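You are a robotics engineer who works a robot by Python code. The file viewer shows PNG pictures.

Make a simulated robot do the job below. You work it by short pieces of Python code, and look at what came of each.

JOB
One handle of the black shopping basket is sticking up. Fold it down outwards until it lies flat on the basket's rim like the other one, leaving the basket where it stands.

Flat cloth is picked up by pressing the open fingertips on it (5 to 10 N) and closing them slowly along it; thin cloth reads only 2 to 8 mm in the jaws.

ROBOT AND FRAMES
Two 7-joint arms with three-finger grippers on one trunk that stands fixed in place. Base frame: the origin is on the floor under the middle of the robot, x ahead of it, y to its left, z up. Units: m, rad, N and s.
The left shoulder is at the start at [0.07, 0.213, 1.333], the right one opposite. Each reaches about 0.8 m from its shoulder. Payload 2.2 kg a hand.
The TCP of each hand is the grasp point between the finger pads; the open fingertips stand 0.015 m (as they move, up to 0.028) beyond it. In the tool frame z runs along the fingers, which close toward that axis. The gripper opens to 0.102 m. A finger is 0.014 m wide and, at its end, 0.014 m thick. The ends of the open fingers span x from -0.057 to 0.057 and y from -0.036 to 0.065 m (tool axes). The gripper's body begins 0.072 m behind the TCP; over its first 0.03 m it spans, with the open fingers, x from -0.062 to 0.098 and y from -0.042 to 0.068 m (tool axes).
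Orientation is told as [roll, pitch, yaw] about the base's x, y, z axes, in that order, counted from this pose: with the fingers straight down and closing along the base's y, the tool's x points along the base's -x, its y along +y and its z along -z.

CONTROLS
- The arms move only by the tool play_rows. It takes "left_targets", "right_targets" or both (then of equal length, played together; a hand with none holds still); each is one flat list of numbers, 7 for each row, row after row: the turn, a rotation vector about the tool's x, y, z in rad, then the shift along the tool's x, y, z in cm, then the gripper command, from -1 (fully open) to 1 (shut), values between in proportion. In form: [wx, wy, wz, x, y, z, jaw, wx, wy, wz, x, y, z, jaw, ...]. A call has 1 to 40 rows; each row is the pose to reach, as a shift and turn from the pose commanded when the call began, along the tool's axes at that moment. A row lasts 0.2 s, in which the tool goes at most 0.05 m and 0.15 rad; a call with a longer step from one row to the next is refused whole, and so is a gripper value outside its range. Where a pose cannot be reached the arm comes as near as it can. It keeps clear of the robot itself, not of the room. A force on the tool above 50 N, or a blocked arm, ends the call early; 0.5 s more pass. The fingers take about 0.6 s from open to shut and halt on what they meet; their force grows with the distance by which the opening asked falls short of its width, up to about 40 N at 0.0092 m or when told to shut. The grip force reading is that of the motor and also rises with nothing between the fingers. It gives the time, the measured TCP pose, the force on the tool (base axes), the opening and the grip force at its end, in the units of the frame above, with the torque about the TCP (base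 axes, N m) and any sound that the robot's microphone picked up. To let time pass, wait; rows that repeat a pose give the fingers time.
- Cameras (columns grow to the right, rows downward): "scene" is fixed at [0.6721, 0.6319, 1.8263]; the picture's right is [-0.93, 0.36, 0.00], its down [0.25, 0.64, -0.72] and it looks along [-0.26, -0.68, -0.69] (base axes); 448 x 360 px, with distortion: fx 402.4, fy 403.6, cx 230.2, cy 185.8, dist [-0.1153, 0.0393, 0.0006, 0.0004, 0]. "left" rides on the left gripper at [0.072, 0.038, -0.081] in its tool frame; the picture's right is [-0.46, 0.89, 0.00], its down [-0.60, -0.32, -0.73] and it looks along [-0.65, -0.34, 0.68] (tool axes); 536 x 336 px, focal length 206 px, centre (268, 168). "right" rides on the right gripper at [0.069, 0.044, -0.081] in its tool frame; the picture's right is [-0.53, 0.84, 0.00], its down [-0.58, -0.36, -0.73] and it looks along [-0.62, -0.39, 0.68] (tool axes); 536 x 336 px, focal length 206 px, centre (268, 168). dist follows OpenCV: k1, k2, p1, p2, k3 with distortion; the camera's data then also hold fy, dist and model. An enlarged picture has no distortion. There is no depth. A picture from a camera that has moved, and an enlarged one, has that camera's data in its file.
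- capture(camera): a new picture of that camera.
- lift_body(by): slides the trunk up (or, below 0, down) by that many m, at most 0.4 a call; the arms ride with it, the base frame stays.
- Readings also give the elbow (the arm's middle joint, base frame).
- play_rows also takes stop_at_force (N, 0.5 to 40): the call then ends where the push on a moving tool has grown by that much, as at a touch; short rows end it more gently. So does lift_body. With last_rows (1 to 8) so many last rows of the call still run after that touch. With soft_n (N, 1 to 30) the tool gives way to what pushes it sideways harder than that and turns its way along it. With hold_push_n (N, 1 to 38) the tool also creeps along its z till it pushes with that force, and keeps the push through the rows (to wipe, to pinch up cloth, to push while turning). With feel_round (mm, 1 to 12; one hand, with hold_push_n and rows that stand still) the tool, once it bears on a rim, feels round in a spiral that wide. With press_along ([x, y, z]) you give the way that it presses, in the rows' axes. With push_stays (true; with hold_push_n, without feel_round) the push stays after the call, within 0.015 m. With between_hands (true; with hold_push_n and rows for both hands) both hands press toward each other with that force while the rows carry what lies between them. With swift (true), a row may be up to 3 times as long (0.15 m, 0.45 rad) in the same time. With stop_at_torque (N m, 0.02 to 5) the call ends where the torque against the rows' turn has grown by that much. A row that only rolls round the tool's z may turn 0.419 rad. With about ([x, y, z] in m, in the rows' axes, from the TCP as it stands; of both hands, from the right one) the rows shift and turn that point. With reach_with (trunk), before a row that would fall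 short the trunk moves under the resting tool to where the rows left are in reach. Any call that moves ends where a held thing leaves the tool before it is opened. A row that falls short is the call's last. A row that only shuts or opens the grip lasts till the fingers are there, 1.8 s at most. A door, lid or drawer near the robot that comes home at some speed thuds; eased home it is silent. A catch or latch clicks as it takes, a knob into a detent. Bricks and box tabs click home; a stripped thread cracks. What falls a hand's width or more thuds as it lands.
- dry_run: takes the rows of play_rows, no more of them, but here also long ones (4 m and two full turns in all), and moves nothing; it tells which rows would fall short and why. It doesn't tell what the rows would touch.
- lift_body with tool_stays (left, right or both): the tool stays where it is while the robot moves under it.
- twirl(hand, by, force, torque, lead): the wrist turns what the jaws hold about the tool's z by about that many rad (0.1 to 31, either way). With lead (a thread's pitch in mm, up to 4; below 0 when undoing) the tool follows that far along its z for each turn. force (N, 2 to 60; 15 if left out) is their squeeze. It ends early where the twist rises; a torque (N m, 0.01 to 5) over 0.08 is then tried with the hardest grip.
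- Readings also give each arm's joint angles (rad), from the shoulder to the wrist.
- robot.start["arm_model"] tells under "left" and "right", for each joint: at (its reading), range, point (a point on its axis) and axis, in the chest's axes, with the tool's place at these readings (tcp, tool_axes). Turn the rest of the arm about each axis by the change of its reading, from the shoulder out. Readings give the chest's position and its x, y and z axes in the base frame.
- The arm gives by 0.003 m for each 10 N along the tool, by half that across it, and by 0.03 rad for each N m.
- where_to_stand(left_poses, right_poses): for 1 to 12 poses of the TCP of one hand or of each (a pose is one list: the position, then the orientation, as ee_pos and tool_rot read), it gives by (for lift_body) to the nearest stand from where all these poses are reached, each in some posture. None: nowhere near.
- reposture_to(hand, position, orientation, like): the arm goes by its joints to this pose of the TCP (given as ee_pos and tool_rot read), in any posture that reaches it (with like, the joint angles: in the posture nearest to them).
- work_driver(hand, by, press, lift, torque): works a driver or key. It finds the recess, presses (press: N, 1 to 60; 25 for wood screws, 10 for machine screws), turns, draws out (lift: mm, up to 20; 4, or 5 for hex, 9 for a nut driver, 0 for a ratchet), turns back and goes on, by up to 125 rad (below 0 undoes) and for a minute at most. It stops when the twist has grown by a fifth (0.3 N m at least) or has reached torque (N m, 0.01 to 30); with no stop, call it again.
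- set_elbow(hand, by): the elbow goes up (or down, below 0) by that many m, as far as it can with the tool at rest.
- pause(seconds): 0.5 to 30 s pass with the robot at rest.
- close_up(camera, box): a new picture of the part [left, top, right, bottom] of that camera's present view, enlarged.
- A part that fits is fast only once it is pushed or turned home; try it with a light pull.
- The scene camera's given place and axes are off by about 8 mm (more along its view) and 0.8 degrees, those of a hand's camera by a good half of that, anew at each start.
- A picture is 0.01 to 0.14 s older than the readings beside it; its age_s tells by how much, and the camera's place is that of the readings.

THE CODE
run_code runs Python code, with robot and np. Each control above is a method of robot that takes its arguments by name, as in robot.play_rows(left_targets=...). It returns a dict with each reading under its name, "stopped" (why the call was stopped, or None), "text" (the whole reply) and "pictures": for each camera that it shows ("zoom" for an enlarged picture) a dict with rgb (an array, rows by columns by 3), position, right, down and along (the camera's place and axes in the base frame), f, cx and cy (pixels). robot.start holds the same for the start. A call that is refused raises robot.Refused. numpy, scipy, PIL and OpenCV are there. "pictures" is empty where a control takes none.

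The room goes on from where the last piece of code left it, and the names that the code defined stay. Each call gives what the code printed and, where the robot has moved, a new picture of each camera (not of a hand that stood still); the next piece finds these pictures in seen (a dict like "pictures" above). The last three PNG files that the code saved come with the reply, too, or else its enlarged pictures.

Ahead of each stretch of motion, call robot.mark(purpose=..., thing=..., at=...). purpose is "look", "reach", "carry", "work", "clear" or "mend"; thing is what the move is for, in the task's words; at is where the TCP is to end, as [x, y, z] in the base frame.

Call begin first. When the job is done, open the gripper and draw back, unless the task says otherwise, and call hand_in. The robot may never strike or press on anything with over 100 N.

Request:
begin()

```text
The code runs in /workdir/runs/start0.
time_s: 0.0
left_ee_pos: [0.2881, 0.1994, 1.5035]
left_tool_rot: [-0.001, 0.0, 0.0]
left_ft_force: [0.0, 0.7, 0.3]
left_moment: [0.02, 0.01, -0.02]
left_grip_width: 0.0998
left_grasp_force: 0.0
left_joint angles: [2.95, 0.682, -2.042, 1.621, -0.52, 2.011, -2.217]
left_elbow: [0.1277, 0.3825, 1.5764]
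right_ee_pos: [0.4122, -0.0349, 1.4747]
right_tool_rot: [0.002, 0.0, -0.001]
right_ft_force: [0.2, 0.2, 0.2]
right_moment: [0.01, -0.03, 0.01]
right_grip_width: 0.0994
right_grasp_force: 0.1
right_joint angles: [2.391, 0.18, -1.6, 1.1, -0.859, 2.011, -2.068]
right_elbow: [0.2784, -0.2415, 1.552]
trunk travel left (down, up): [-0.87, 0.07]
chest position: [0.0003, -0.0009, 1.3333]
chest axes: [[1.0, 0.0004, 0.0], [-0.0004, 1.0, 0.0], [0.0, 0.0, 1.0]]
at 0 s; pictures: scene, right, left
```

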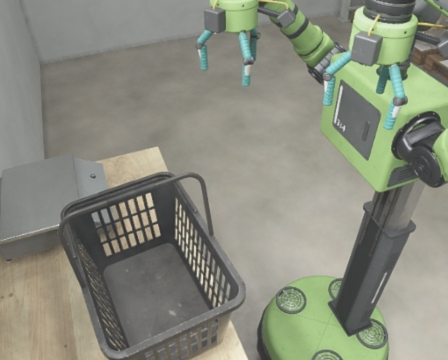

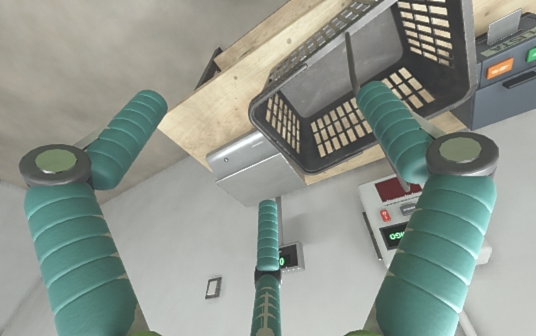

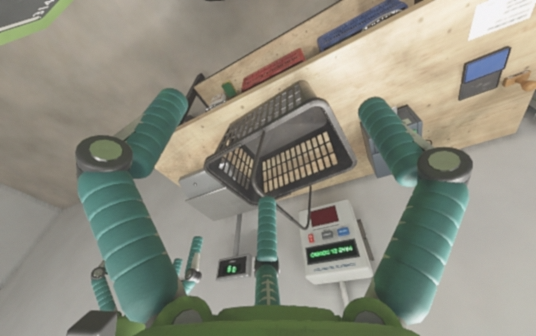

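```python
import json
from PIL import Image
print(robot.start.keys())
for k,p in robot.start['pictures'].items():
    print(k,{a:b for a,b in p.items() if a!='rgb'})
z=robot.close_up(camera='scene',box=[40,150,260,360])
print(z['text'])
Z1=z['pictures']['zoom']
print({a:b for a,b in Z1.items() if a!='rgb'},Z1['rgb'].shape)
z=robot.close_up(camera='right',box=[230,0,490,210]); Z2=z['pictures']['zoom']
z=robot.close_up(camera='left',box=[190,70,380,240]); Z3=z['pictures']['zoom']
print(robot.start['arm_model'])
```

```text
dict_keys(['stopped', 'text', 'time_s', 'left_ee_pos', 'left_tool_rot', 'left_ft_force', 'left_moment', 'left_grip_width', 'left_grasp_force', 'left_joint angles', 'left_elbow', 'right_ee_pos', 'right_tool_rot', 'right_ft_force', 'right_moment', 'right_grip_width', 'right_grasp_force', 'right_joint angles', 'right_elbow', 'trunk travel left (down, up)', 'chest position', 'chest axes', 'pictures', 'arm_model'])
scene {'position': array([0.6721, 0.6319, 1.8263]), 'right': array([-0.9325,  0.361 ,  0.    ]), 'down': array([ 0.2489,  0.6428, -0.7245]), 'along': array([-0.2616, -0.6756, -0.6893]), 'f': 402.4, 'cx': 230.2, 'cy': 185.8, 'fy': 403.6, 'dist': array([-0.1153,  0.0393,  0.0006,  0.0004,  0.    ]), 'model': 'radial', 'age_s': 0.116}
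right {'position': array([0.3424, 0.008 , 1.5566]), 'right': array([0.5344, 0.8452, 0.0033]), 'down': array([ 0.5753, -0.3667,  0.7312]), 'along': array([ 0.6193, -0.3888, -0.6822]), 'f': 206.5, 'cx': 268.0, 'cy': 168.0, 'age_s': 0.102}
left {'position': array([0.2149, 0.2381, 1.5835]), 'right': array([ 0.4649,  0.8854, -0.0017]), 'down': array([ 0.6047, -0.3162,  0.731 ]), 'along': array([ 0.6466, -0.3409, -0.6824]), 'f': 206.5, 'cx': 268.0, 'cy': 168.0, 'age_s': 0.101}
1.64 times; it has an f, cx and cy of its own
{'position': array([0.6721, 0.6319, 1.8263]), 'right': array([-0.9325,  0.361 ,  0.    ]), 'down': array([ 0.2489,  0.6428, -0.7245]), 'along': array([-0.2616, -0.6756, -0.6893]), 'f': 660.8, 'cx': 362.3, 'cy': 60.2, 'age_s': 0.116} (358, 448, 3)
{'left': {'at': [2.94961, 0.6833, -2.04204, 1.62159, -0.52098, 2.00992, -2.21639], 'range': [[-1.15192, 2.96706], [-0.40143, 2.56563], [-2.56563, 2.56563], [0.03491, 2.51327], [-2.86234, 2.86234], [-2.00713, 2.00713], [-3.00197, 3.00197]], 'point': [[0.07, 0.1462, 0.0], [0.07, 0.2133, 0.0], [0.0834, 0.2704, 0.0689], [0.1305, 0.3838, 0.243], [0.1841, 0.3366, 0.3035], [0.2872, 0.1999, 0.3842], [0.2872, 0.1998, 0.3292]], 'axis': [[0.0, -1.0, 0.0], [-0.9816, 0.0, 0.1907], [-0.1479, -0.6313, -0.7613], [0.82, 0.3521, -0.4513], [-0.5448, 0.7221, -0.4263], [0.7987, 0.6018, -0.0013], [0.0002, 0.0018, 1.0]], 'slides': [False, False, False, False, False, False, False], 'tcp': [0.2872, 0.1995, 0.1707], 'tool_axes': [[-1.0, -0.0001, 0.0002], [-0.0001, 1.0, -0.0018], [-0.0002, -0.0018, -1.0]]}, 'right': {'at': [2.39162, 0.17994, -1.59977, 1.09868, -0.85923, 2.00992, -2.06804], 'range': [[-1.15192, 2.96706], [-0.40143, 2.56563], [-2.56563, 2.56563], [0.03491, 2.51327], [-2.86234, 2.86234], [-2.00713, 2.00713], [-3.00197, 3.00197]],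 'point': [[0.07, -0.1462, 0.0], [0.07, -0.2133, 0.0], [0.1307, -0.2295, 0.0651], [0.2764, -0.239, 0.2203], [0.3302, -0.1857, 0.2753], [0.4121, -0.0353, 0.356], [0.4121, -0.0352, 0.301]], 'axis': [[0.0, -1.0, 0.0], [0.7317, 0.0, -0.6816], [0.6706, -0.179, 0.7199], [-0.7278, 0.0285, 0.6852], [0.4325, 0.7945, 0.4263], [-0.8783, 0.478, 0.0002], [0.0004, 0.0012, -1.0]], 'slides': [False, False, False, False, False, False, False], 'tcp': [0.4122, -0.035, 0.1425], 'tool_axes': [[-1.0, 0.0012, -0.0004], [0.0012, 1.0, 0.0012], [0.0004, 0.0012, -1.0]]}}
at 0 s; pictures: 002_zoom.png, 003_zoom.png, 004_zoom.png
```

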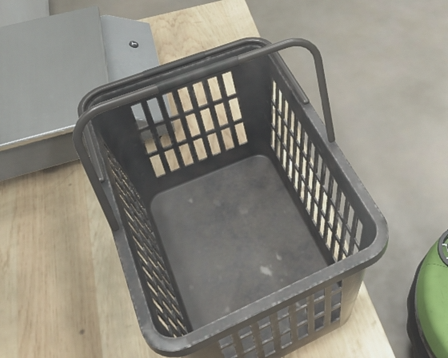

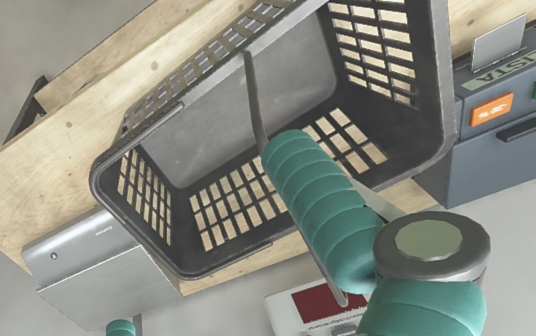

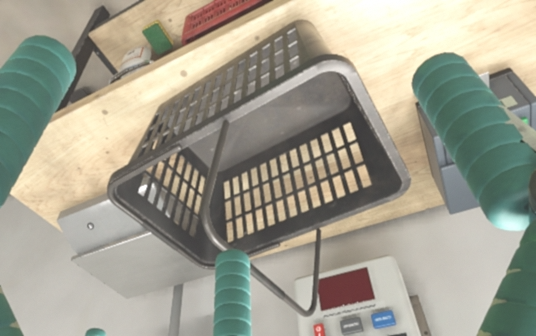

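```python
import cv2
def zoom(cam,box):
    return robot.close_up(camera=cam,box=box)['pictures']['zoom']
def mosaic(cam,box,nx,ny,scale,base=None):
    # undistorted high-res pinhole picture
    l,t,r,b=box
    tiles=[]
    xs=np.linspace(l,r,nx+1); ys=np.linspace(t,b,ny+1)
    W,H=(448,360) if cam=='scene' else (536,336)
    for i in range(nx):
        for j in range(ny):
            tiles.append(zoom(cam,[int(max(0,xs[i]-4)),int(max(0,ys[j]-4)),int(min(W,xs[i+1]+4)),int(min(H,ys[j+1]+4))]))
    f0=402.4 if cam=='scene' else 206.5
    f=f0*scale
    u0=min((-p['cx'])/p['f'] for p in tiles); u1=max((p['rgb'].shape[1]-p['cx'])/p['f'] for p in tiles)
    v0=min((-p['cy'])/p['f'] for p in tiles); v1=max((p['rgb'].shape[0]-p['cy'])/p['f'] for p in tiles)
    w=int((u1-u0)*f); h=int((v1-v0)*f)
    out=np.zeros((h,w,3),np.uint8)
    cx=-u0*f; cy=-v0*f
    for p in tiles:
        s=f/p['f']
        M=np.array([[s,0,cx-s*p['cx']],[0,s,cy-s*p['cy']]])
        im=cv2.warpAffine(np.ascontiguousarray(p['rgb']),M,(w,h),flags=cv2.INTER_LINEAR)
        m=cv2.warpAffine(np.ones(p['rgb'].shape[:2],np.uint8)*255,M,(w,h))>254
        out[m]=im[m]
    P=dict(tiles[0]); P.update(rgb=out,f=f,cx=cx,cy=cy)
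    return P
def save(P,name): Image.fromarray(P['rgb']).save(name)
MS=mosaic('scene',[45,155,265,360],3,3,4.5); save(MS,'ms.png')
MR=mosaic('right',[235,0,490,215],3,4,4.2); save(MR,'mr.png')
ML=mosaic('left',[195,70,375,240],2,3,5.5); save(ML,'ml.png')
for P in (MS,MR,ML): print(P['rgb'].shape,P['f'],P['cx'],P['cy'])
```

```text
(976, 1120, 3) 1810.8 914.727882507672 160.38263120988185
(919, 1129, 3) 867.3000000000001 167.8020107238606 705.7198235294118
(979, 1065, 3) 1135.75 439.1680174271526 561.0646909594096
at 0 s; pictures: ms.png, mr.png, ml.png
```

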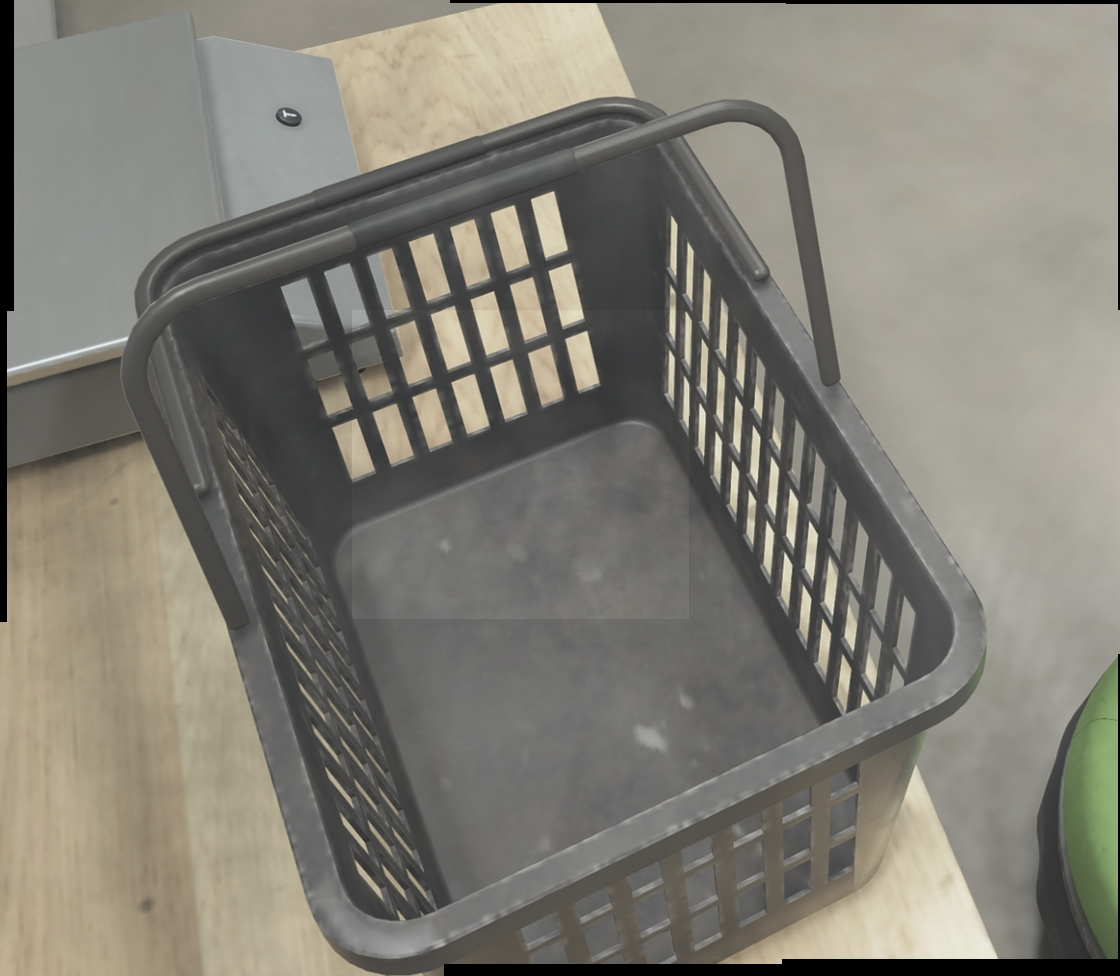

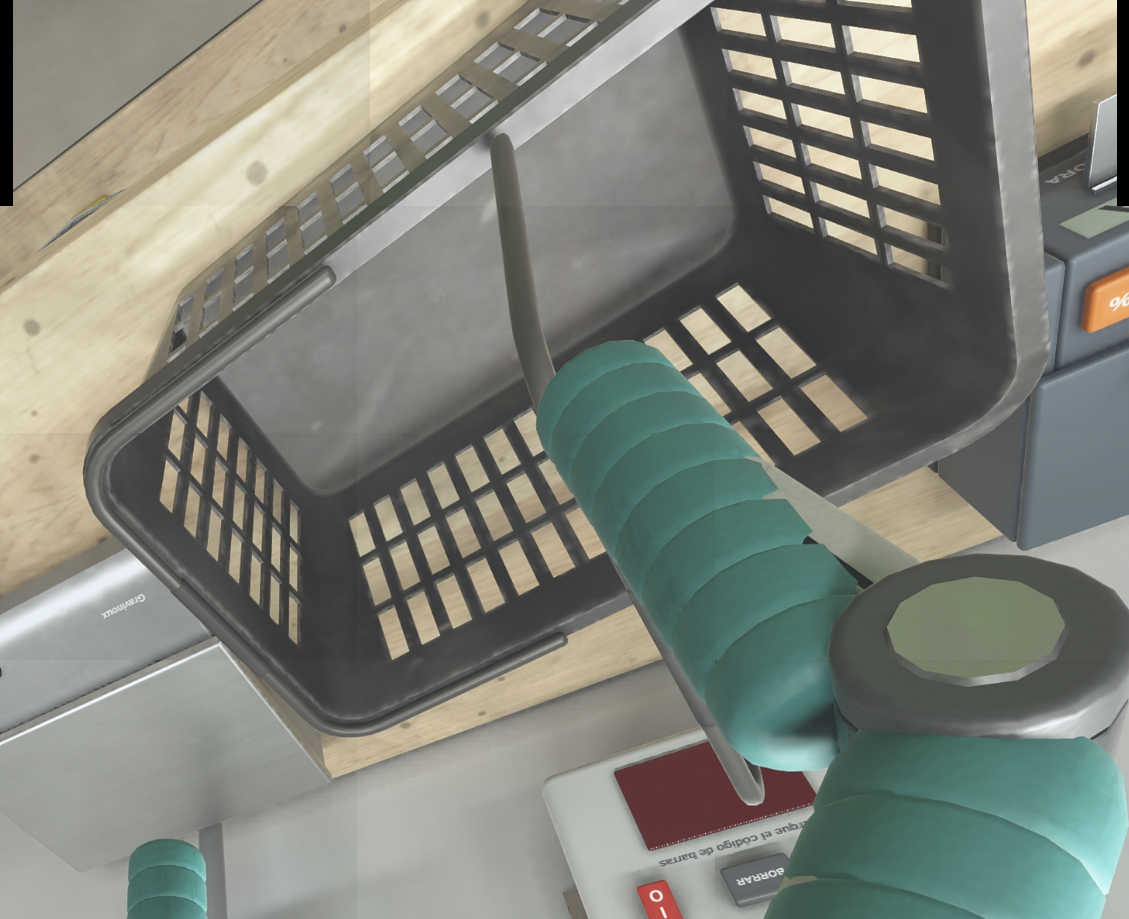

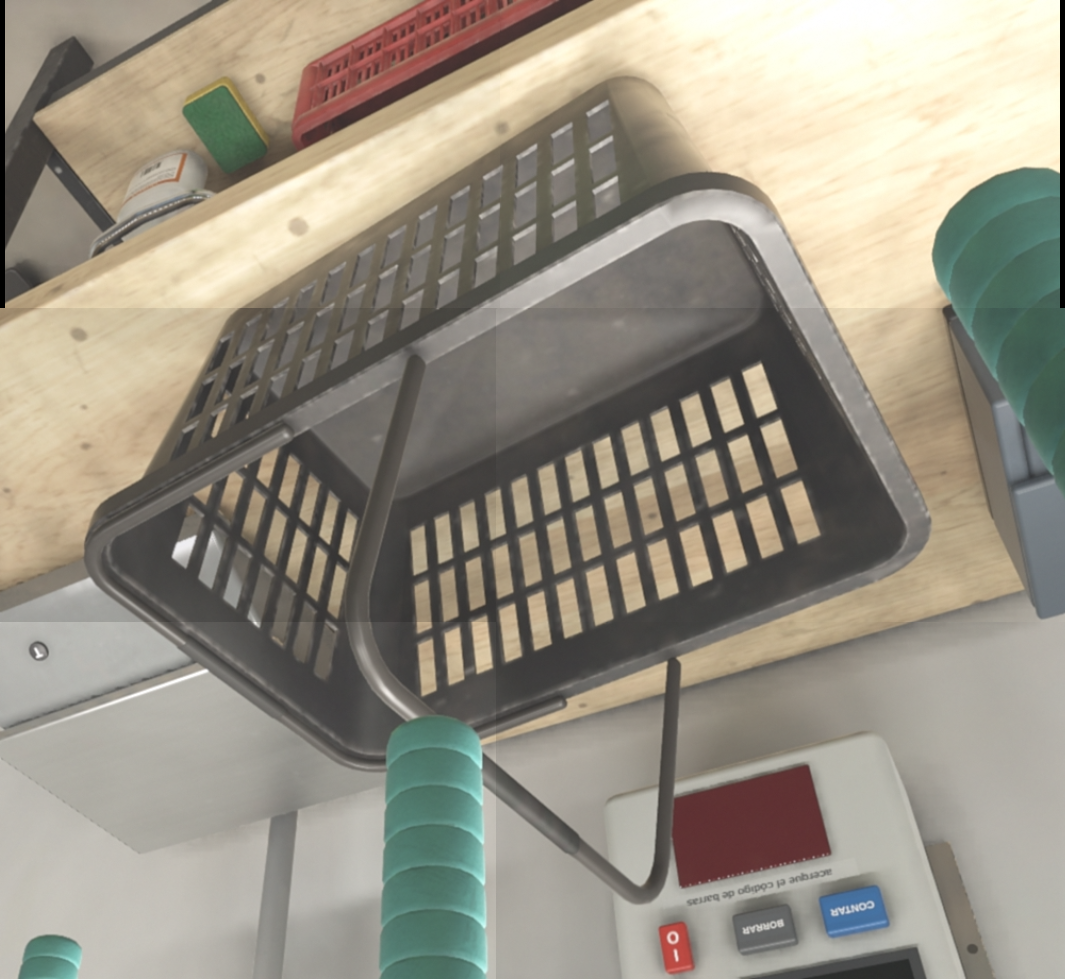

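```python
def ray(P,u,v):
    d=P['along']+P['right']*(u-P['cx'])/P['f']+P['down']*(v-P['cy'])/P['f']
    return np.array(P['position']),d/np.linalg.norm(d)
def proj(P,X):
    d=np.array(X)-P['position']
    z=d@P['along']
    return np.stack([P['cx']+P['f']*(d@P['right'])/z,P['cy']+P['f']*(d@P['down'])/z],-1)
def tri(obs):
    A=np.zeros((3,3));b=np.zeros(3)
    for P,u,v in obs:
        o,d=ray(P,u,v);M=np.eye(3)-np.outer(d,d);A+=M;b+=M@o
    X=np.linalg.solve(A,b)
    res=[]
    for P,u,v in obs:
        o,d=ray(P,u,v);res.append(round(1000*np.linalg.norm(np.cross(X-o,d)),1))
    return X.round(4),res
pts={
'piv_near':[(MS,831,378),(MR,501,142),(ML,417,360)],
'piv_far':[(MS,238,622),(ML,674,663)],
'opiv_near':[(MS,762,273),(MR,327,275),(ML,286,433)],
'opiv_far':[(MS,201,488),(MR,561,639),(ML,561,703)],
'sleeve_far':[(MS,353,238),(ML,574,846)],
'osleeve_near':[(MS,483,146),(MR,180,589),(ML,186,645)],
'T':[(MS,289,117),(ML,38,651)],
}
for k,o in pts.items(): print(k,*tri(o))
```

```text
piv_near [0.5064 0.0739 1.1312] [np.float64(7.0), np.float64(2.5), np.float64(4.7)]
piv_far [0.7949 0.1073 1.1286] [np.float64(7.0), np.float64(7.0)]
opiv_near [ 0.5167 -0.0099  1.1291] [np.float64(8.4), np.float64(3.8), np.float64(4.8)]
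opiv_far [0.8058 0.0237 1.1296] [np.float64(10.4), np.float64(7.3), np.float64(4.3)]
sleeve_far [0.7017 0.0619 1.294 ] [np.float64(5.8), np.float64(5.8)]
osleeve_near [ 0.6347 -0.163   1.131 ] [np.float64(11.2), np.float64(8.3), np.float64(3.0)]
T [ 0.7441 -0.4359  0.9551] [np.float64(6.5), np.float64(6.5)]
at 0 s; pictures: none, as the robot has not moved
```

```python
ML2=mosaic('left',[320,60,480,220],2,3,5.5); save(ML2,'ml2.png')
MR2=mosaic('right',[420,0,536,150],2,3,6); save(MR2,'mr2.png')
MS2=mosaic('scene',[55,160,225,270],3,3,7); save(MS2,'ms2.png')
print(tri([(MR,1020,548),(ML,1040,615)]))
print(tri([(MR,257,173),(ML,297,227)]),tri([(MR,32,327),(ML,79,334)]),tri([(MR,483,20),(ML,502,128)]))
```

```text
(array([1.0121, 0.3359, 1.0278]), [np.float64(4.6), np.float64(4.6)])
(array([ 0.5298, -0.0369,  0.8957]), [np.float64(0.2), np.float64(0.2)]) (array([ 0.534 , -0.2341,  0.8838]), [np.float64(0.7), np.float64(0.7)]) (array([0.5291, 0.1164, 0.9004]), [np.float64(0.3), np.float64(0.3)])
at 0 s; pictures: ml2.png, mr2.png, ms2.png
```

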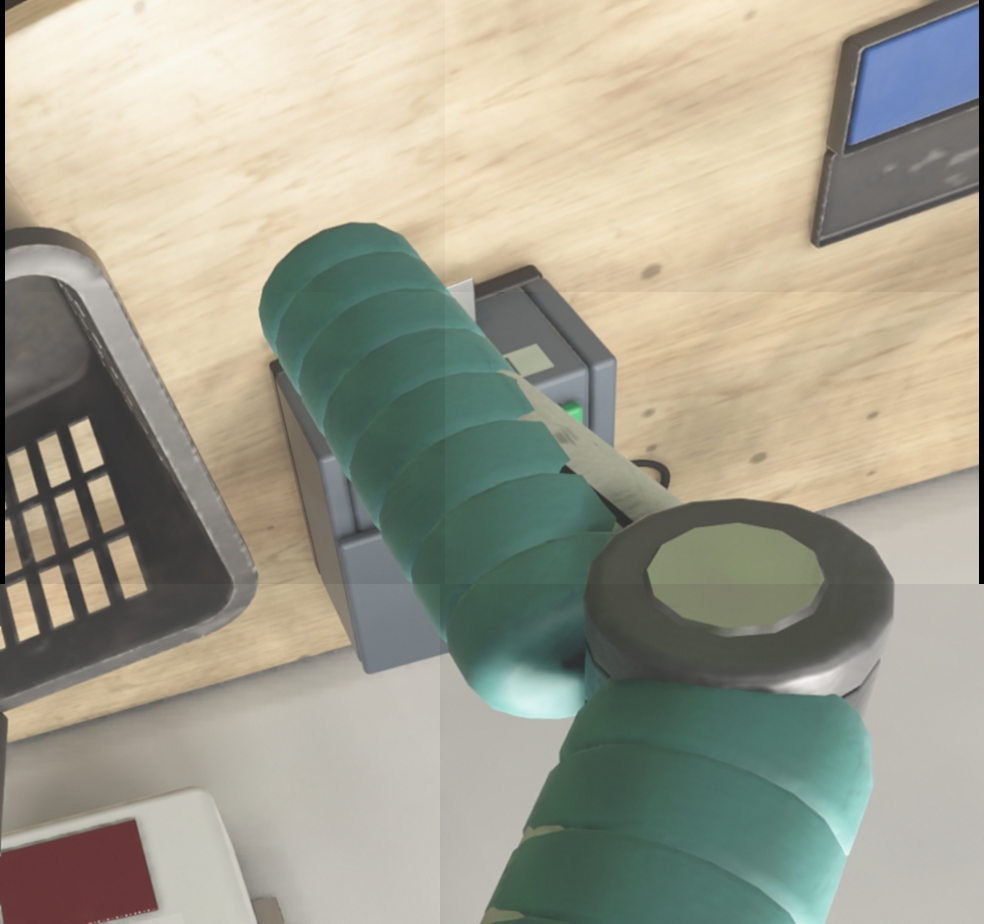

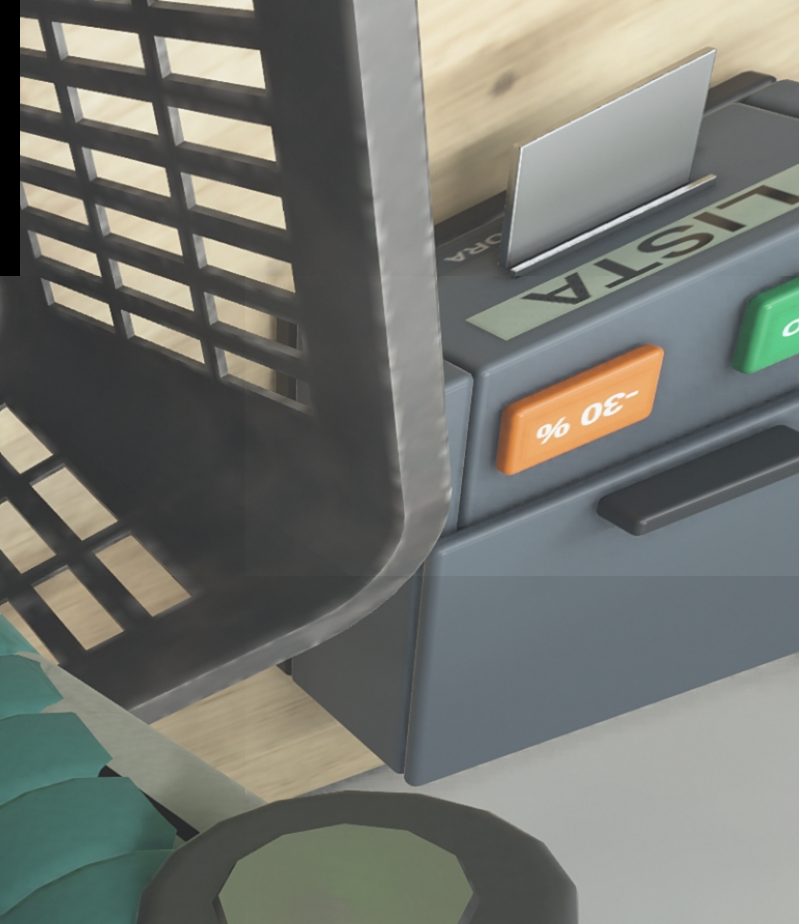

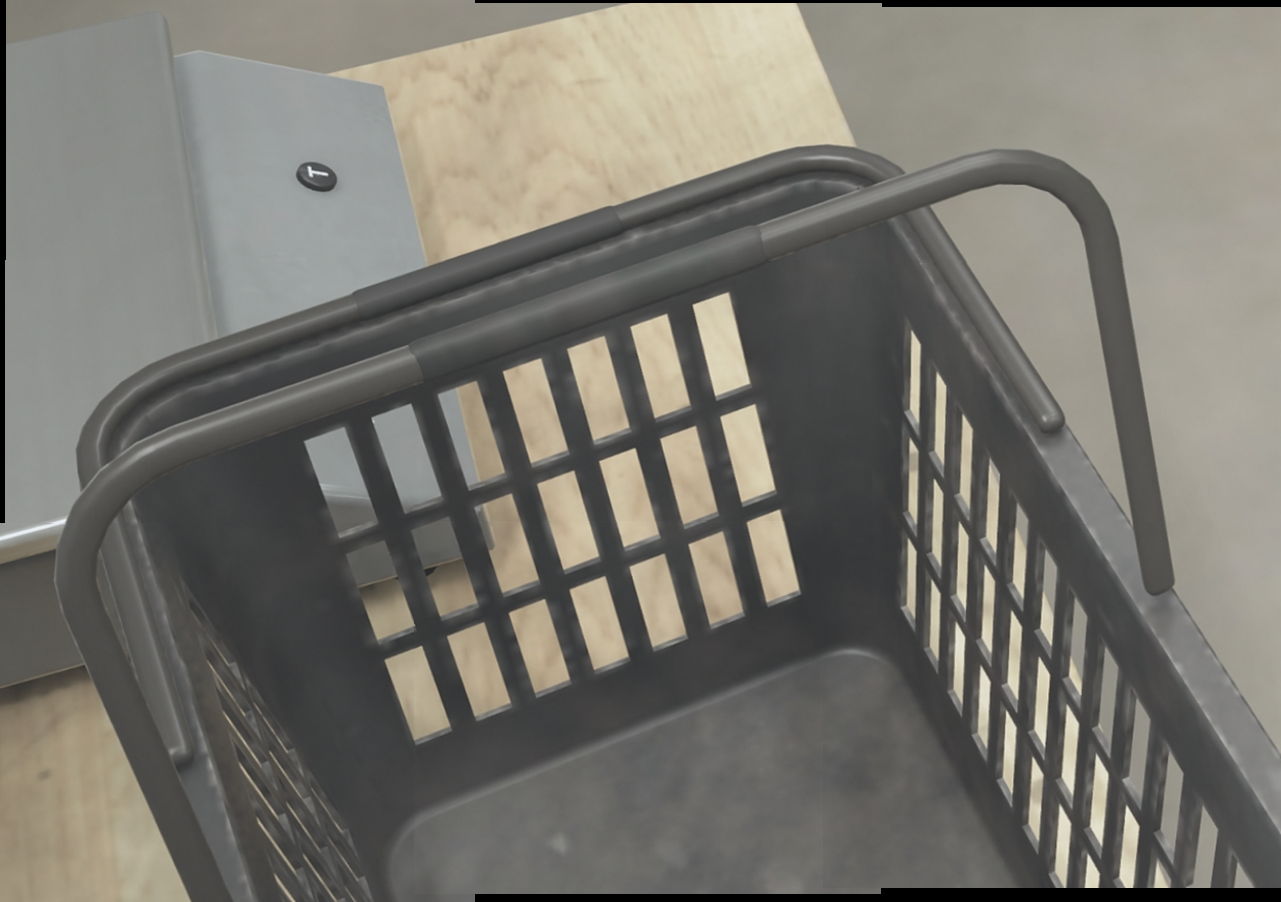

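```python
from scipy.optimize import least_squares
from scipy.spatial.transform import Rotation as Rot
def corr(P,c):
    R=Rot.from_rotvec(c[3:6]).as_matrix()
    Q=dict(P); Q['position']=P['position']+c[:3]
    for k in ('right','down','along'): Q[k]=R@P[k]
    return Q
def frame(m):
    psi=m[3]; return np.array([np.cos(psi),np.sin(psi),0]),np.array([-np.sin(psi),np.cos(psi),0]),np.array([0,0,1.])
# m: cx,cy,cz (raised pivot middle), psi, w, L, r, theta, d, sleeve half
def hpt(m,a,rad,which,theta=None):
    A,U,Z=frame(m)
    th=(m[7] if theta is None else theta) if which==0 else np.pi
    c=m[:3]-(U*m[8] if which else 0)
    e=U*np.cos(th)+Z*np.sin(th)
    return c+np.multiply.outer(a,A)+np.multiply.outer(rad,e)
def curve(m,which,theta=None):
    w,L,r=m[4:7]; t=np.linspace(0,np.pi/2,12)
    a=np.r_[-w,-w+r-r*np.cos(t),w-r+r*np.sin(t),w]; rad=np.r_[0,L-r+r*np.sin(t),L-r+r*np.cos(t),0]
    return hpt(m,a,rad,which,theta)
def dpoly(C,p):
    a=C[:-1];b=C[1:];d=b-a
    t=np.clip(((p-a)*d).sum(1)/(d*d).sum(1),0,1); q=a+d*t[:,None]
    n=np.linalg.norm(q-p,axis=1);i=n.argmin()
    e=p-q[i]
    return n[i]*np.sign(d[i,0]*e[1]-d[i,1]*e[0])
views={'S':(MS,0),'S2':(MS2,0),'R':(MR,1),'L':(ML,2)}
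# point obs: view, which, a(kind), pixel
pobs=[('S2',0,'pn',1159,582),('R',0,'pn',501,142),('L',0,'pn',417,361),('S',0,'pf',237,619),('L',0,'pf',674,663),
('S2',1,'pn',1051,420),('R',1,'pn',326,276),('L',1,'pn',285,433),('S2',1,'pf',178,753),('R',1,'pf',561,639),('L',1,'pf',561,703),
('S2',0,'sf',415,364),('S2',0,'sn',762,243),('L',0,'sf',574,846),('S2',1,'sn',616,220),('S2',1,'sf',357,304),('R',1,'sn',180,589),('L',1,'sn',186,645)]
cobs={('S2',0):[(1130,420),(1105,260),(1090,205),(1055,177),(1010,166),(900,197),(600,299),(300,405),(180,447),(110,487),(78,560),(90,640),(160,800)],
('S2',1):[(990,325),(940,245),(830,158),(760,173),(680,199),(480,264),(250,338),(170,368),(105,418)],
('R',0):[(512,230),(522,310),(538,375),(700,711),(735,770),(752,795)],
('R',1):[(250,328),(170,385),(110,432),(93,475),(120,532),(240,644),(300,700),(350,727),(420,707),(500,667)],
('L',0):[(397,440),(375,520),(358,600),(365,660),(400,700),(520,797),(610,874),(645,894),(662,860),(668,770)],
('L',1):[(200,473),(130,508),(96,548),(115,592),(240,685),(330,747),(370,764),(520,716)]}
free=[[('S',289,117),('L',38,651)],[('R',257,173),('L',297,227)],[('R',32,327),('L',79,334)],[('R',483,20),('L',502,128)],
[('R',738,284),('L',760,362)],[('R',868,418),('L',820,537)],[('R',393,660),('L',423,697)],[('R',349,519),('L',411,529)],[('S2',305,440),('R',299,645),('L',331,682)]]
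def kp(m,which,kind):
    a={'pn':-m[4],'pf':m[4],'sn':-m[9],'sf':m[9]}[kind]; return hpt(m,a,0. if kind[0]=='p' else m[5],which)
def resid(x,verbose=False):
    m=x[:10];cs=x[10:28].reshape(3,6);F=x[28:].reshape(-1,3)
    V={k:corr(P,cs[i]) for k,(P,i) in views.items()}
    r=[]
    for v,wh,kind,u,w in pobs:
        e=(proj(V[v],kp(m,wh,kind))-[u,w]); r+=list(e/2.5)
        if verbose: print(v,wh,kind,e.round(1))
    for (v,wh),ps in cobs.items():
        C=proj(V[v],curve(m,wh)); e=[dpoly(C,np.array(p,float)) for p in ps]; r+=list(np.array(e)/2.5)
        if verbose: print(v,wh,np.round(e,1))
    for X,ob in zip(F,free):
        for v,u,w in ob:
            e=(proj(V[v],X)-[u,w]); r+=list(e/2.5)
            if verbose: print(v,X.round(3),e.round(1))
    r+=list(cs[0,:3]/0.006)+list(cs[0,3:]/0.009)
    for i in (1,2): r+=list(cs[i,:3]/0.003)+list(cs[i,3:]/0.005)
    return np.array(r)
x0=np.r_[0.65,0.09,1.13,0.115,0.145,0.168,0.035,1.8,0.084,0.05,np.zeros(18),np.concatenate([tri([(views[v][0],u,w) for v,u,w in ob])[0] for ob in free])]
sol=least_squares(resid,x0,loss='soft_l1',x_scale=0.01)
m=sol.x[:10];cs=sol.x[10:28].reshape(3,6)
resid(sol.x,True)
print(m.round(4),np.degrees(m[[3,7]]));print(cs.round(4))
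print(np.sqrt(np.diag(np.linalg.inv(sol.jac.T@sol.jac)))[:10].round(4))
print(hpt(m,0.,m[5],0),hpt(m,0.,m[5],0,0.))
def overlay(P,m,name,thetas=(None,0.)):
    im=P['rgb'].copy()
    for th in thetas:
        cv2.polylines(im,[proj(P,curve(m,0,th)).round().astype(np.int32)],False,(255,0,0),1,cv2.LINE_AA)
    cv2.polylines(im,[proj(P,curve(m,1)).round().astype(np.int32)],False,(0,255,0),1,cv2.LINE_AA)
    Image.fromarray(im).save(name)
overlay(corr(MS,cs[0]),m,'o1.png');overlay(corr(ML,cs[2]),m,'o2.png')
```

```text
S2 0 pn [-0.1  1.4]
R 0 pn [-1.6  0.3]
L 0 pn [-1.3 -0.4]
S 0 pf [-0.9  1.7]
L 0 pf [ 0.9 -1.3]
S2 1 pn [ 1.3 -1.5]
R 1 pn [ 1.9 -3.6]
L 1 pn [ 0.9 -1.1]
S2 1 pf [-4.5 -0.3]
R 1 pf [ 1.  -0.1]
L 1 pf [2.8 0. ]
S2 0 sf [ 2.  -1.1]
S2 0 sn [-2.3  2. ]
L 0 sf [ 0.3 -1.9]
S2 1 sn [ 1.1 -1.3]
S2 1 sf [-0.7  2.1]
R 1 sn [-4.7 -6.3]
L 1 sn [-4.  -3.9]
S2 0 [-1.5  0.2  2.7  0.7  1.1 -0.3  0.9 -1.7 -2.2  1.2 -3.6  4.8  4.5]
S2 1 [-1.5 -0.1 -0.3 -2.  -1.3  0.6  3.5  0.9 -1.3]
R 0 [-0.7  0.2  0.6  3.2 -0.7  4.3]
R 1 [ 2.7  5.6  4.5 -1.3  2.7 -1.7 -3.8 -2.7  1.7 -0.7]
L 0 [-2.  -0.9 -1.5  3.7  0.6 -1.5  0.2 -0.2 -0.8 -0.4]
L 1 [ 5.3  8.3 -3.8  0.2  0.9 -2.5 -1.6 -3.1]
S [ 0.744 -0.44   0.974] [-0.  -0.1]
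L [ 0.744 -0.44   0.974] [ 0.  -0.1]
R [ 0.53  -0.039  0.907] [-0.4 -0.2]
L [ 0.53  -0.039  0.907] [0.4 0.2]
R [ 0.531 -0.23   0.903] [0.1 0. ]
L [ 0.531 -0.23   0.903] [-0.1 -0. ]
R [0.531 0.113 0.906] [-0.1 -0.1]
L [0.531 0.113 0.906] [0.1 0.1]
R [0.749 0.207 0.948] [-0.5 -0.6]
L [0.749 0.207 0.948] [0.5 0.6]
R [0.767 0.21  1.102] [0.1 0.2]
L [0.767 0.21  1.102] [-0.1 -0.2]
R [ 0.805 -0.088  1.101] [-0.2 -0.2]
L [ 0.805 -0.088  1.101] [0.2 0.2]
R [ 0.787 -0.092  0.944] [-0.5 -0.4]
L [ 0.787 -0.092  0.944] [0.4 0.4]
S2 [ 0.755 -0.138  1.102] [0.  0.3]
R [ 0.755 -0.138  1.102] [1.6 0.7]
L [ 0.755 -0.138  1.102] [-2.4 -0.4]
[0.6507 0.0848 1.1414 0.1134 0.1451 0.1661 0.0366 1.7754 0.0817 0.0475] [  6.49565045 101.72562661]
[[ 0.0015 -0.0067  0.0025 -0.0124 -0.0053 -0.005 ]
 [ 0.0036  0.0012 -0.0023 -0.0058 -0.     -0.    ]
 [-0.0059  0.      0.0014 -0.0062 -0.0106  0.0014]]
[0.005  0.0034 0.0067 0.0041 0.0018 0.0023 0.0014 0.007  0.0014 0.0007]
[0.65456061 0.05122772 1.30397372] [0.63195461 0.24977207 1.14136314]
at 0 s; pictures: o1.png, o2.png
```

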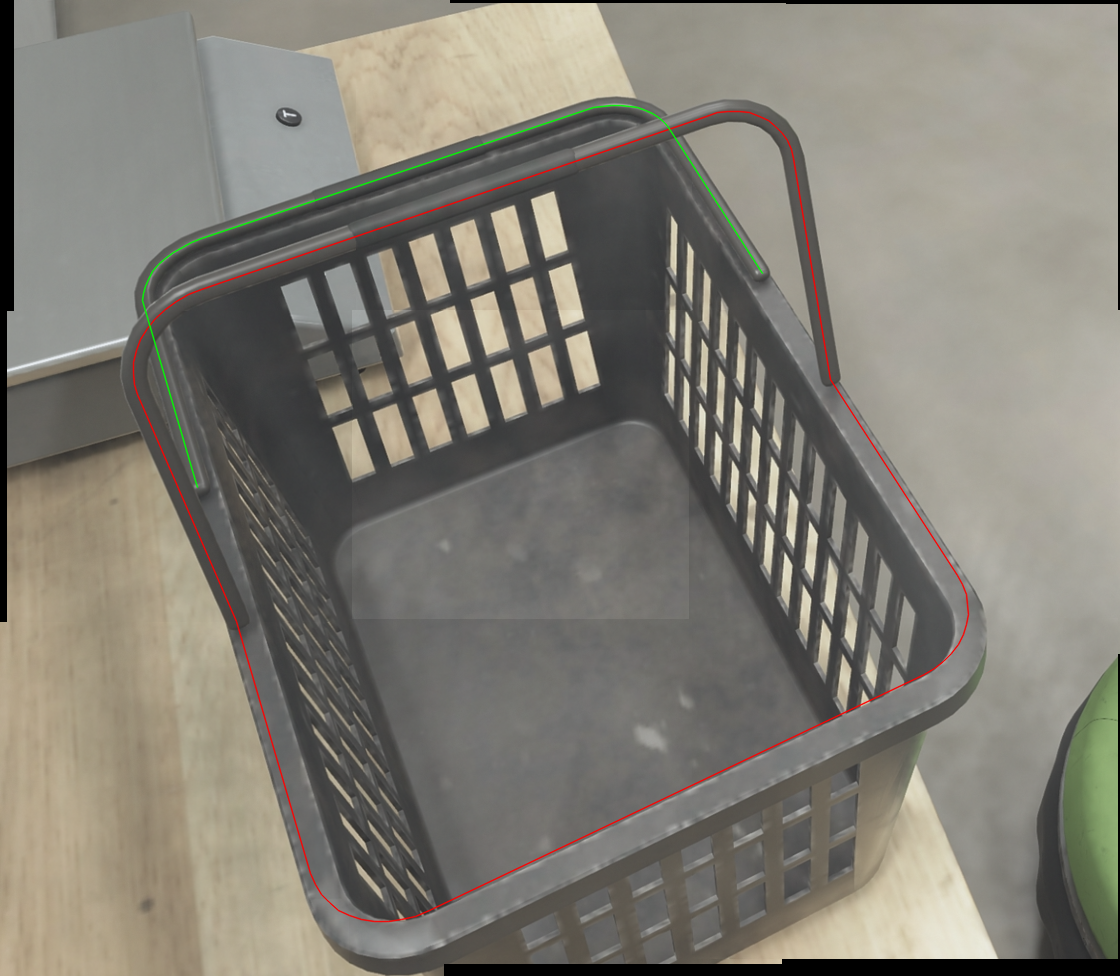

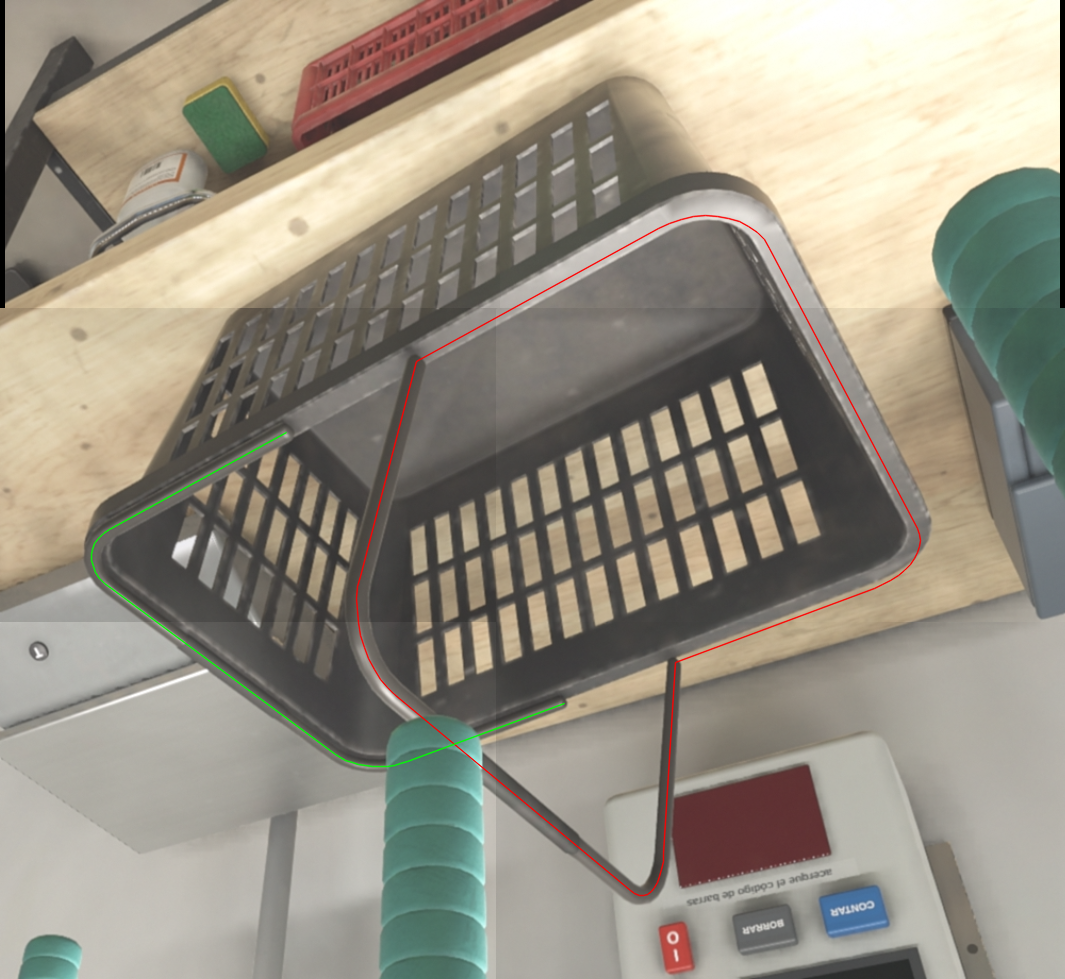

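```python
R0=np.diag([-1.,1,-1])
def Rof(rpy): return Rot.from_euler('xyz',rpy).as_matrix()@R0
def Rhand(phi,beta=20):
    return (Rot.from_euler('z',m[3])*Rot.from_euler('x',-np.radians(phi))*Rot.from_euler('y',-np.radians(beta))).as_matrix()@R0
cmd={'p':np.array(robot.start['left_ee_pos']),'R':Rof(robot.start['left_tool_rot'])}
def rows(poses):
    out=[]
    for p,R,j in poses:
        out+=list(Rot.from_matrix(cmd['R'].T@R).as_rotvec())+list(100*cmd['R'].T@(p-cmd['p']))+[j]
    return [float(v) for v in out]
a0=-0.015
def tcp_for(th,phi,off):
    R=Rhand(phi); return hpt(m,a0,m[5],0,np.radians(th))-R@np.array(off),R
th0=np.degrees(m[7])
test=[(*tcp_for(th0,8,[0,0.005,0.07]),0.35),(*tcp_for(th0,8,[0,0.005,0.015]),0.35)]+[(*tcp_for(t,f,[0,0,0.025]),0.35) for t,f in((80,15),(55,25),(30,25),(0,25))]
for t in test: print(t[0].round(3))
print(robot.dry_run(left_targets=rows(test))['text'])
MS3=mosaic('scene',[180,0,448,160],3,2,4.5); save(MS3,'ms3.png')
```

```text
[0.615 0.051 1.37 ]
[0.635 0.046 1.319]
[0.623 0.117 1.328]
[0.615 0.187 1.299]
[0.61  0.235 1.246]
[0.607 0.257 1.163]
every row is in reach
at 0 s; pictures: scene, ms3.png
```

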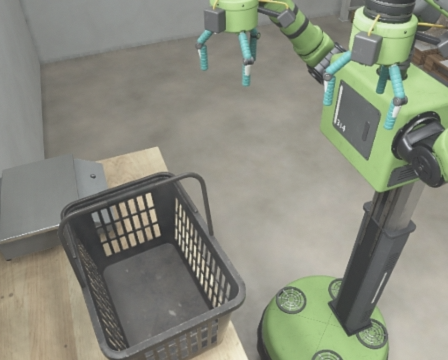

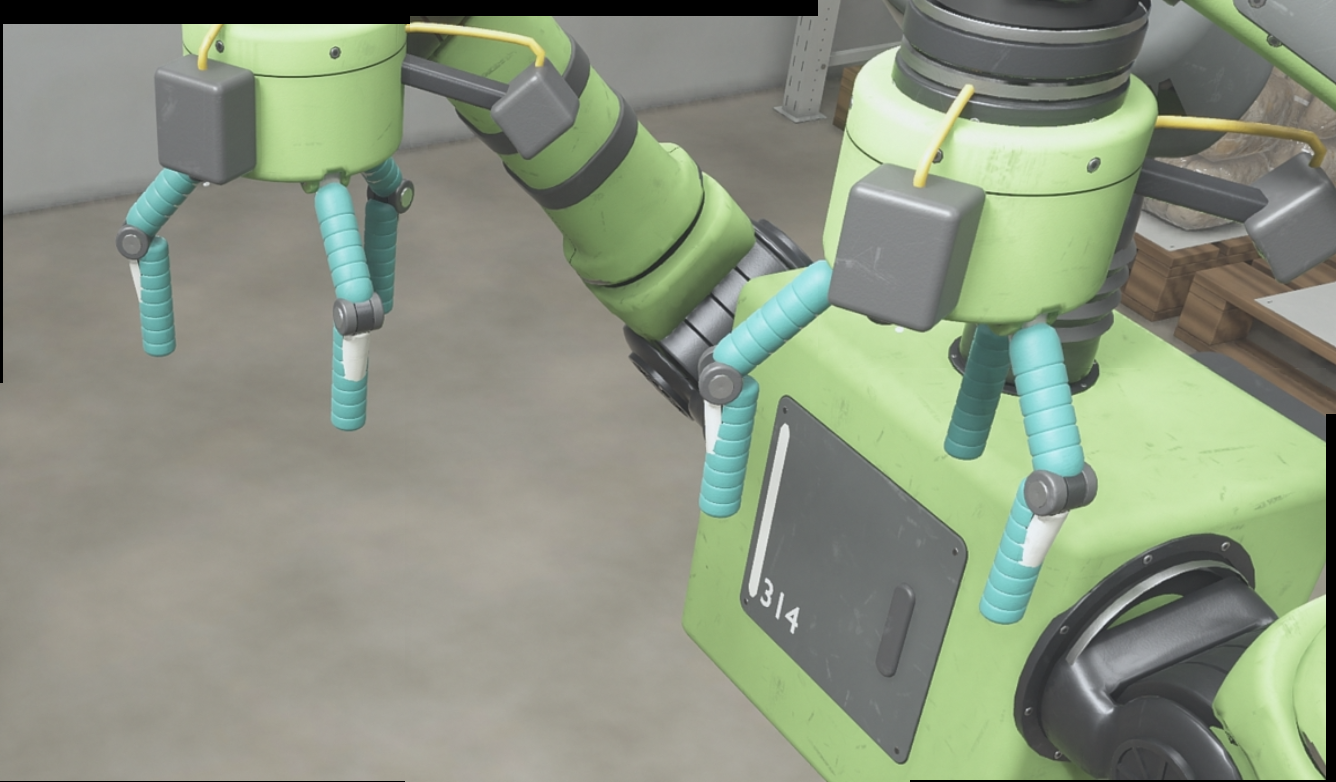

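```python
from scipy.spatial.transform import Slerp
def ease(s): return s*s*(3-2*s)
def play(poses,**kw):
    r=robot.play_rows(left_targets=rows(poses),**kw)
    if r['stopped']: cmd.update(p=np.array(r['left_ee_pos']),R=Rof(r['left_tool_rot']))
    else: cmd.update(p=poses[-1][0].copy(),R=poses[-1][1].copy())
    print(r['text']); print('cmd',cmd['p'].round(4),'err',(np.array(r['left_ee_pos'])-poses[-1][0]).round(4),Rot.from_matrix(Rof(r['left_tool_rot'])@poses[-1][1].T).as_rotvec().round(4))
    return r
p1,R1=tcp_for(th0,8,[0,0.005,0.07])
p0=cmd['p'].copy(); pc=np.array([0.54,0.14,1.47])
sl=Slerp([0,1],Rot.from_matrix([cmd['R'],R1]))
N=16; path=[]
for i in range(1,N+1):
    s=ease(i/N); path.append(((1-s)**2*p0+2*s*(1-s)*pc+s*s*p1,sl(s).as_matrix(),-1+1.35*s))
d=robot.dry_run(left_targets=rows(path))['text']; print(d)
if 'every row' in d:
    robot.mark(purpose='reach',thing='raised handle of the black shopping basket',at=p1.tolist())
    r1=play(path)
    LB=mosaic('left',[60,0,476,336],3,3,2.8); save(LB,'lb.png')
    SB=mosaic('scene',[45,90,245,310],3,3,4.5); save(SB,'sb.png')
```

```text
every row is in reach
time_s: 3.9
left_ee_pos: [0.6149, 0.0511, 1.3705]
left_tool_rot: [-0.151, -0.343, 0.164]
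left_ft_force: [-0.1, -0.1, 0.0]
left_moment: [-0.03, -0.02, -0.01]
left_grip_width: 0.0312
left_grasp_force: 0.0
left_joint angles: [2.244, 0.131, -2.049, 0.929, -0.986, 1.37, -2.313]
left_elbow: [0.3166, 0.2279, 1.5121]
right_ee_pos: [0.4121, -0.0346, 1.4747]
right_tool_rot: [0.002, 0.0, -0.001]
right_ft_force: [-1.1, -0.6, 0.6]
right_moment: [0.0, 0.01, -0.02]
right_grip_width: 0.0994
right_grasp_force: 0.1
right_joint angles: [2.391, 0.18, -1.599, 1.098, -0.859, 2.011, -2.068]
right_elbow: [0.2784, -0.2415, 1.552]
left joints allow a turn about the tool's z of: [0.698, -5.411]
trunk travel left (down, up): [-0.87, 0.07]
chest position: [0.0003, -0.0007, 1.3333]
chest axes: [[1.0, 0.0, 0.0], [0.0, 1.0, -0.0002], [0.0, 0.0002, 1.0]]
cmd [0.6154 0.051  1.3698] err [-0.0005  0.0001  0.0007] [-0.0028  0.0021 -0.0008]
at 4 s; pictures: scene, left, lb.png, sb.png
```

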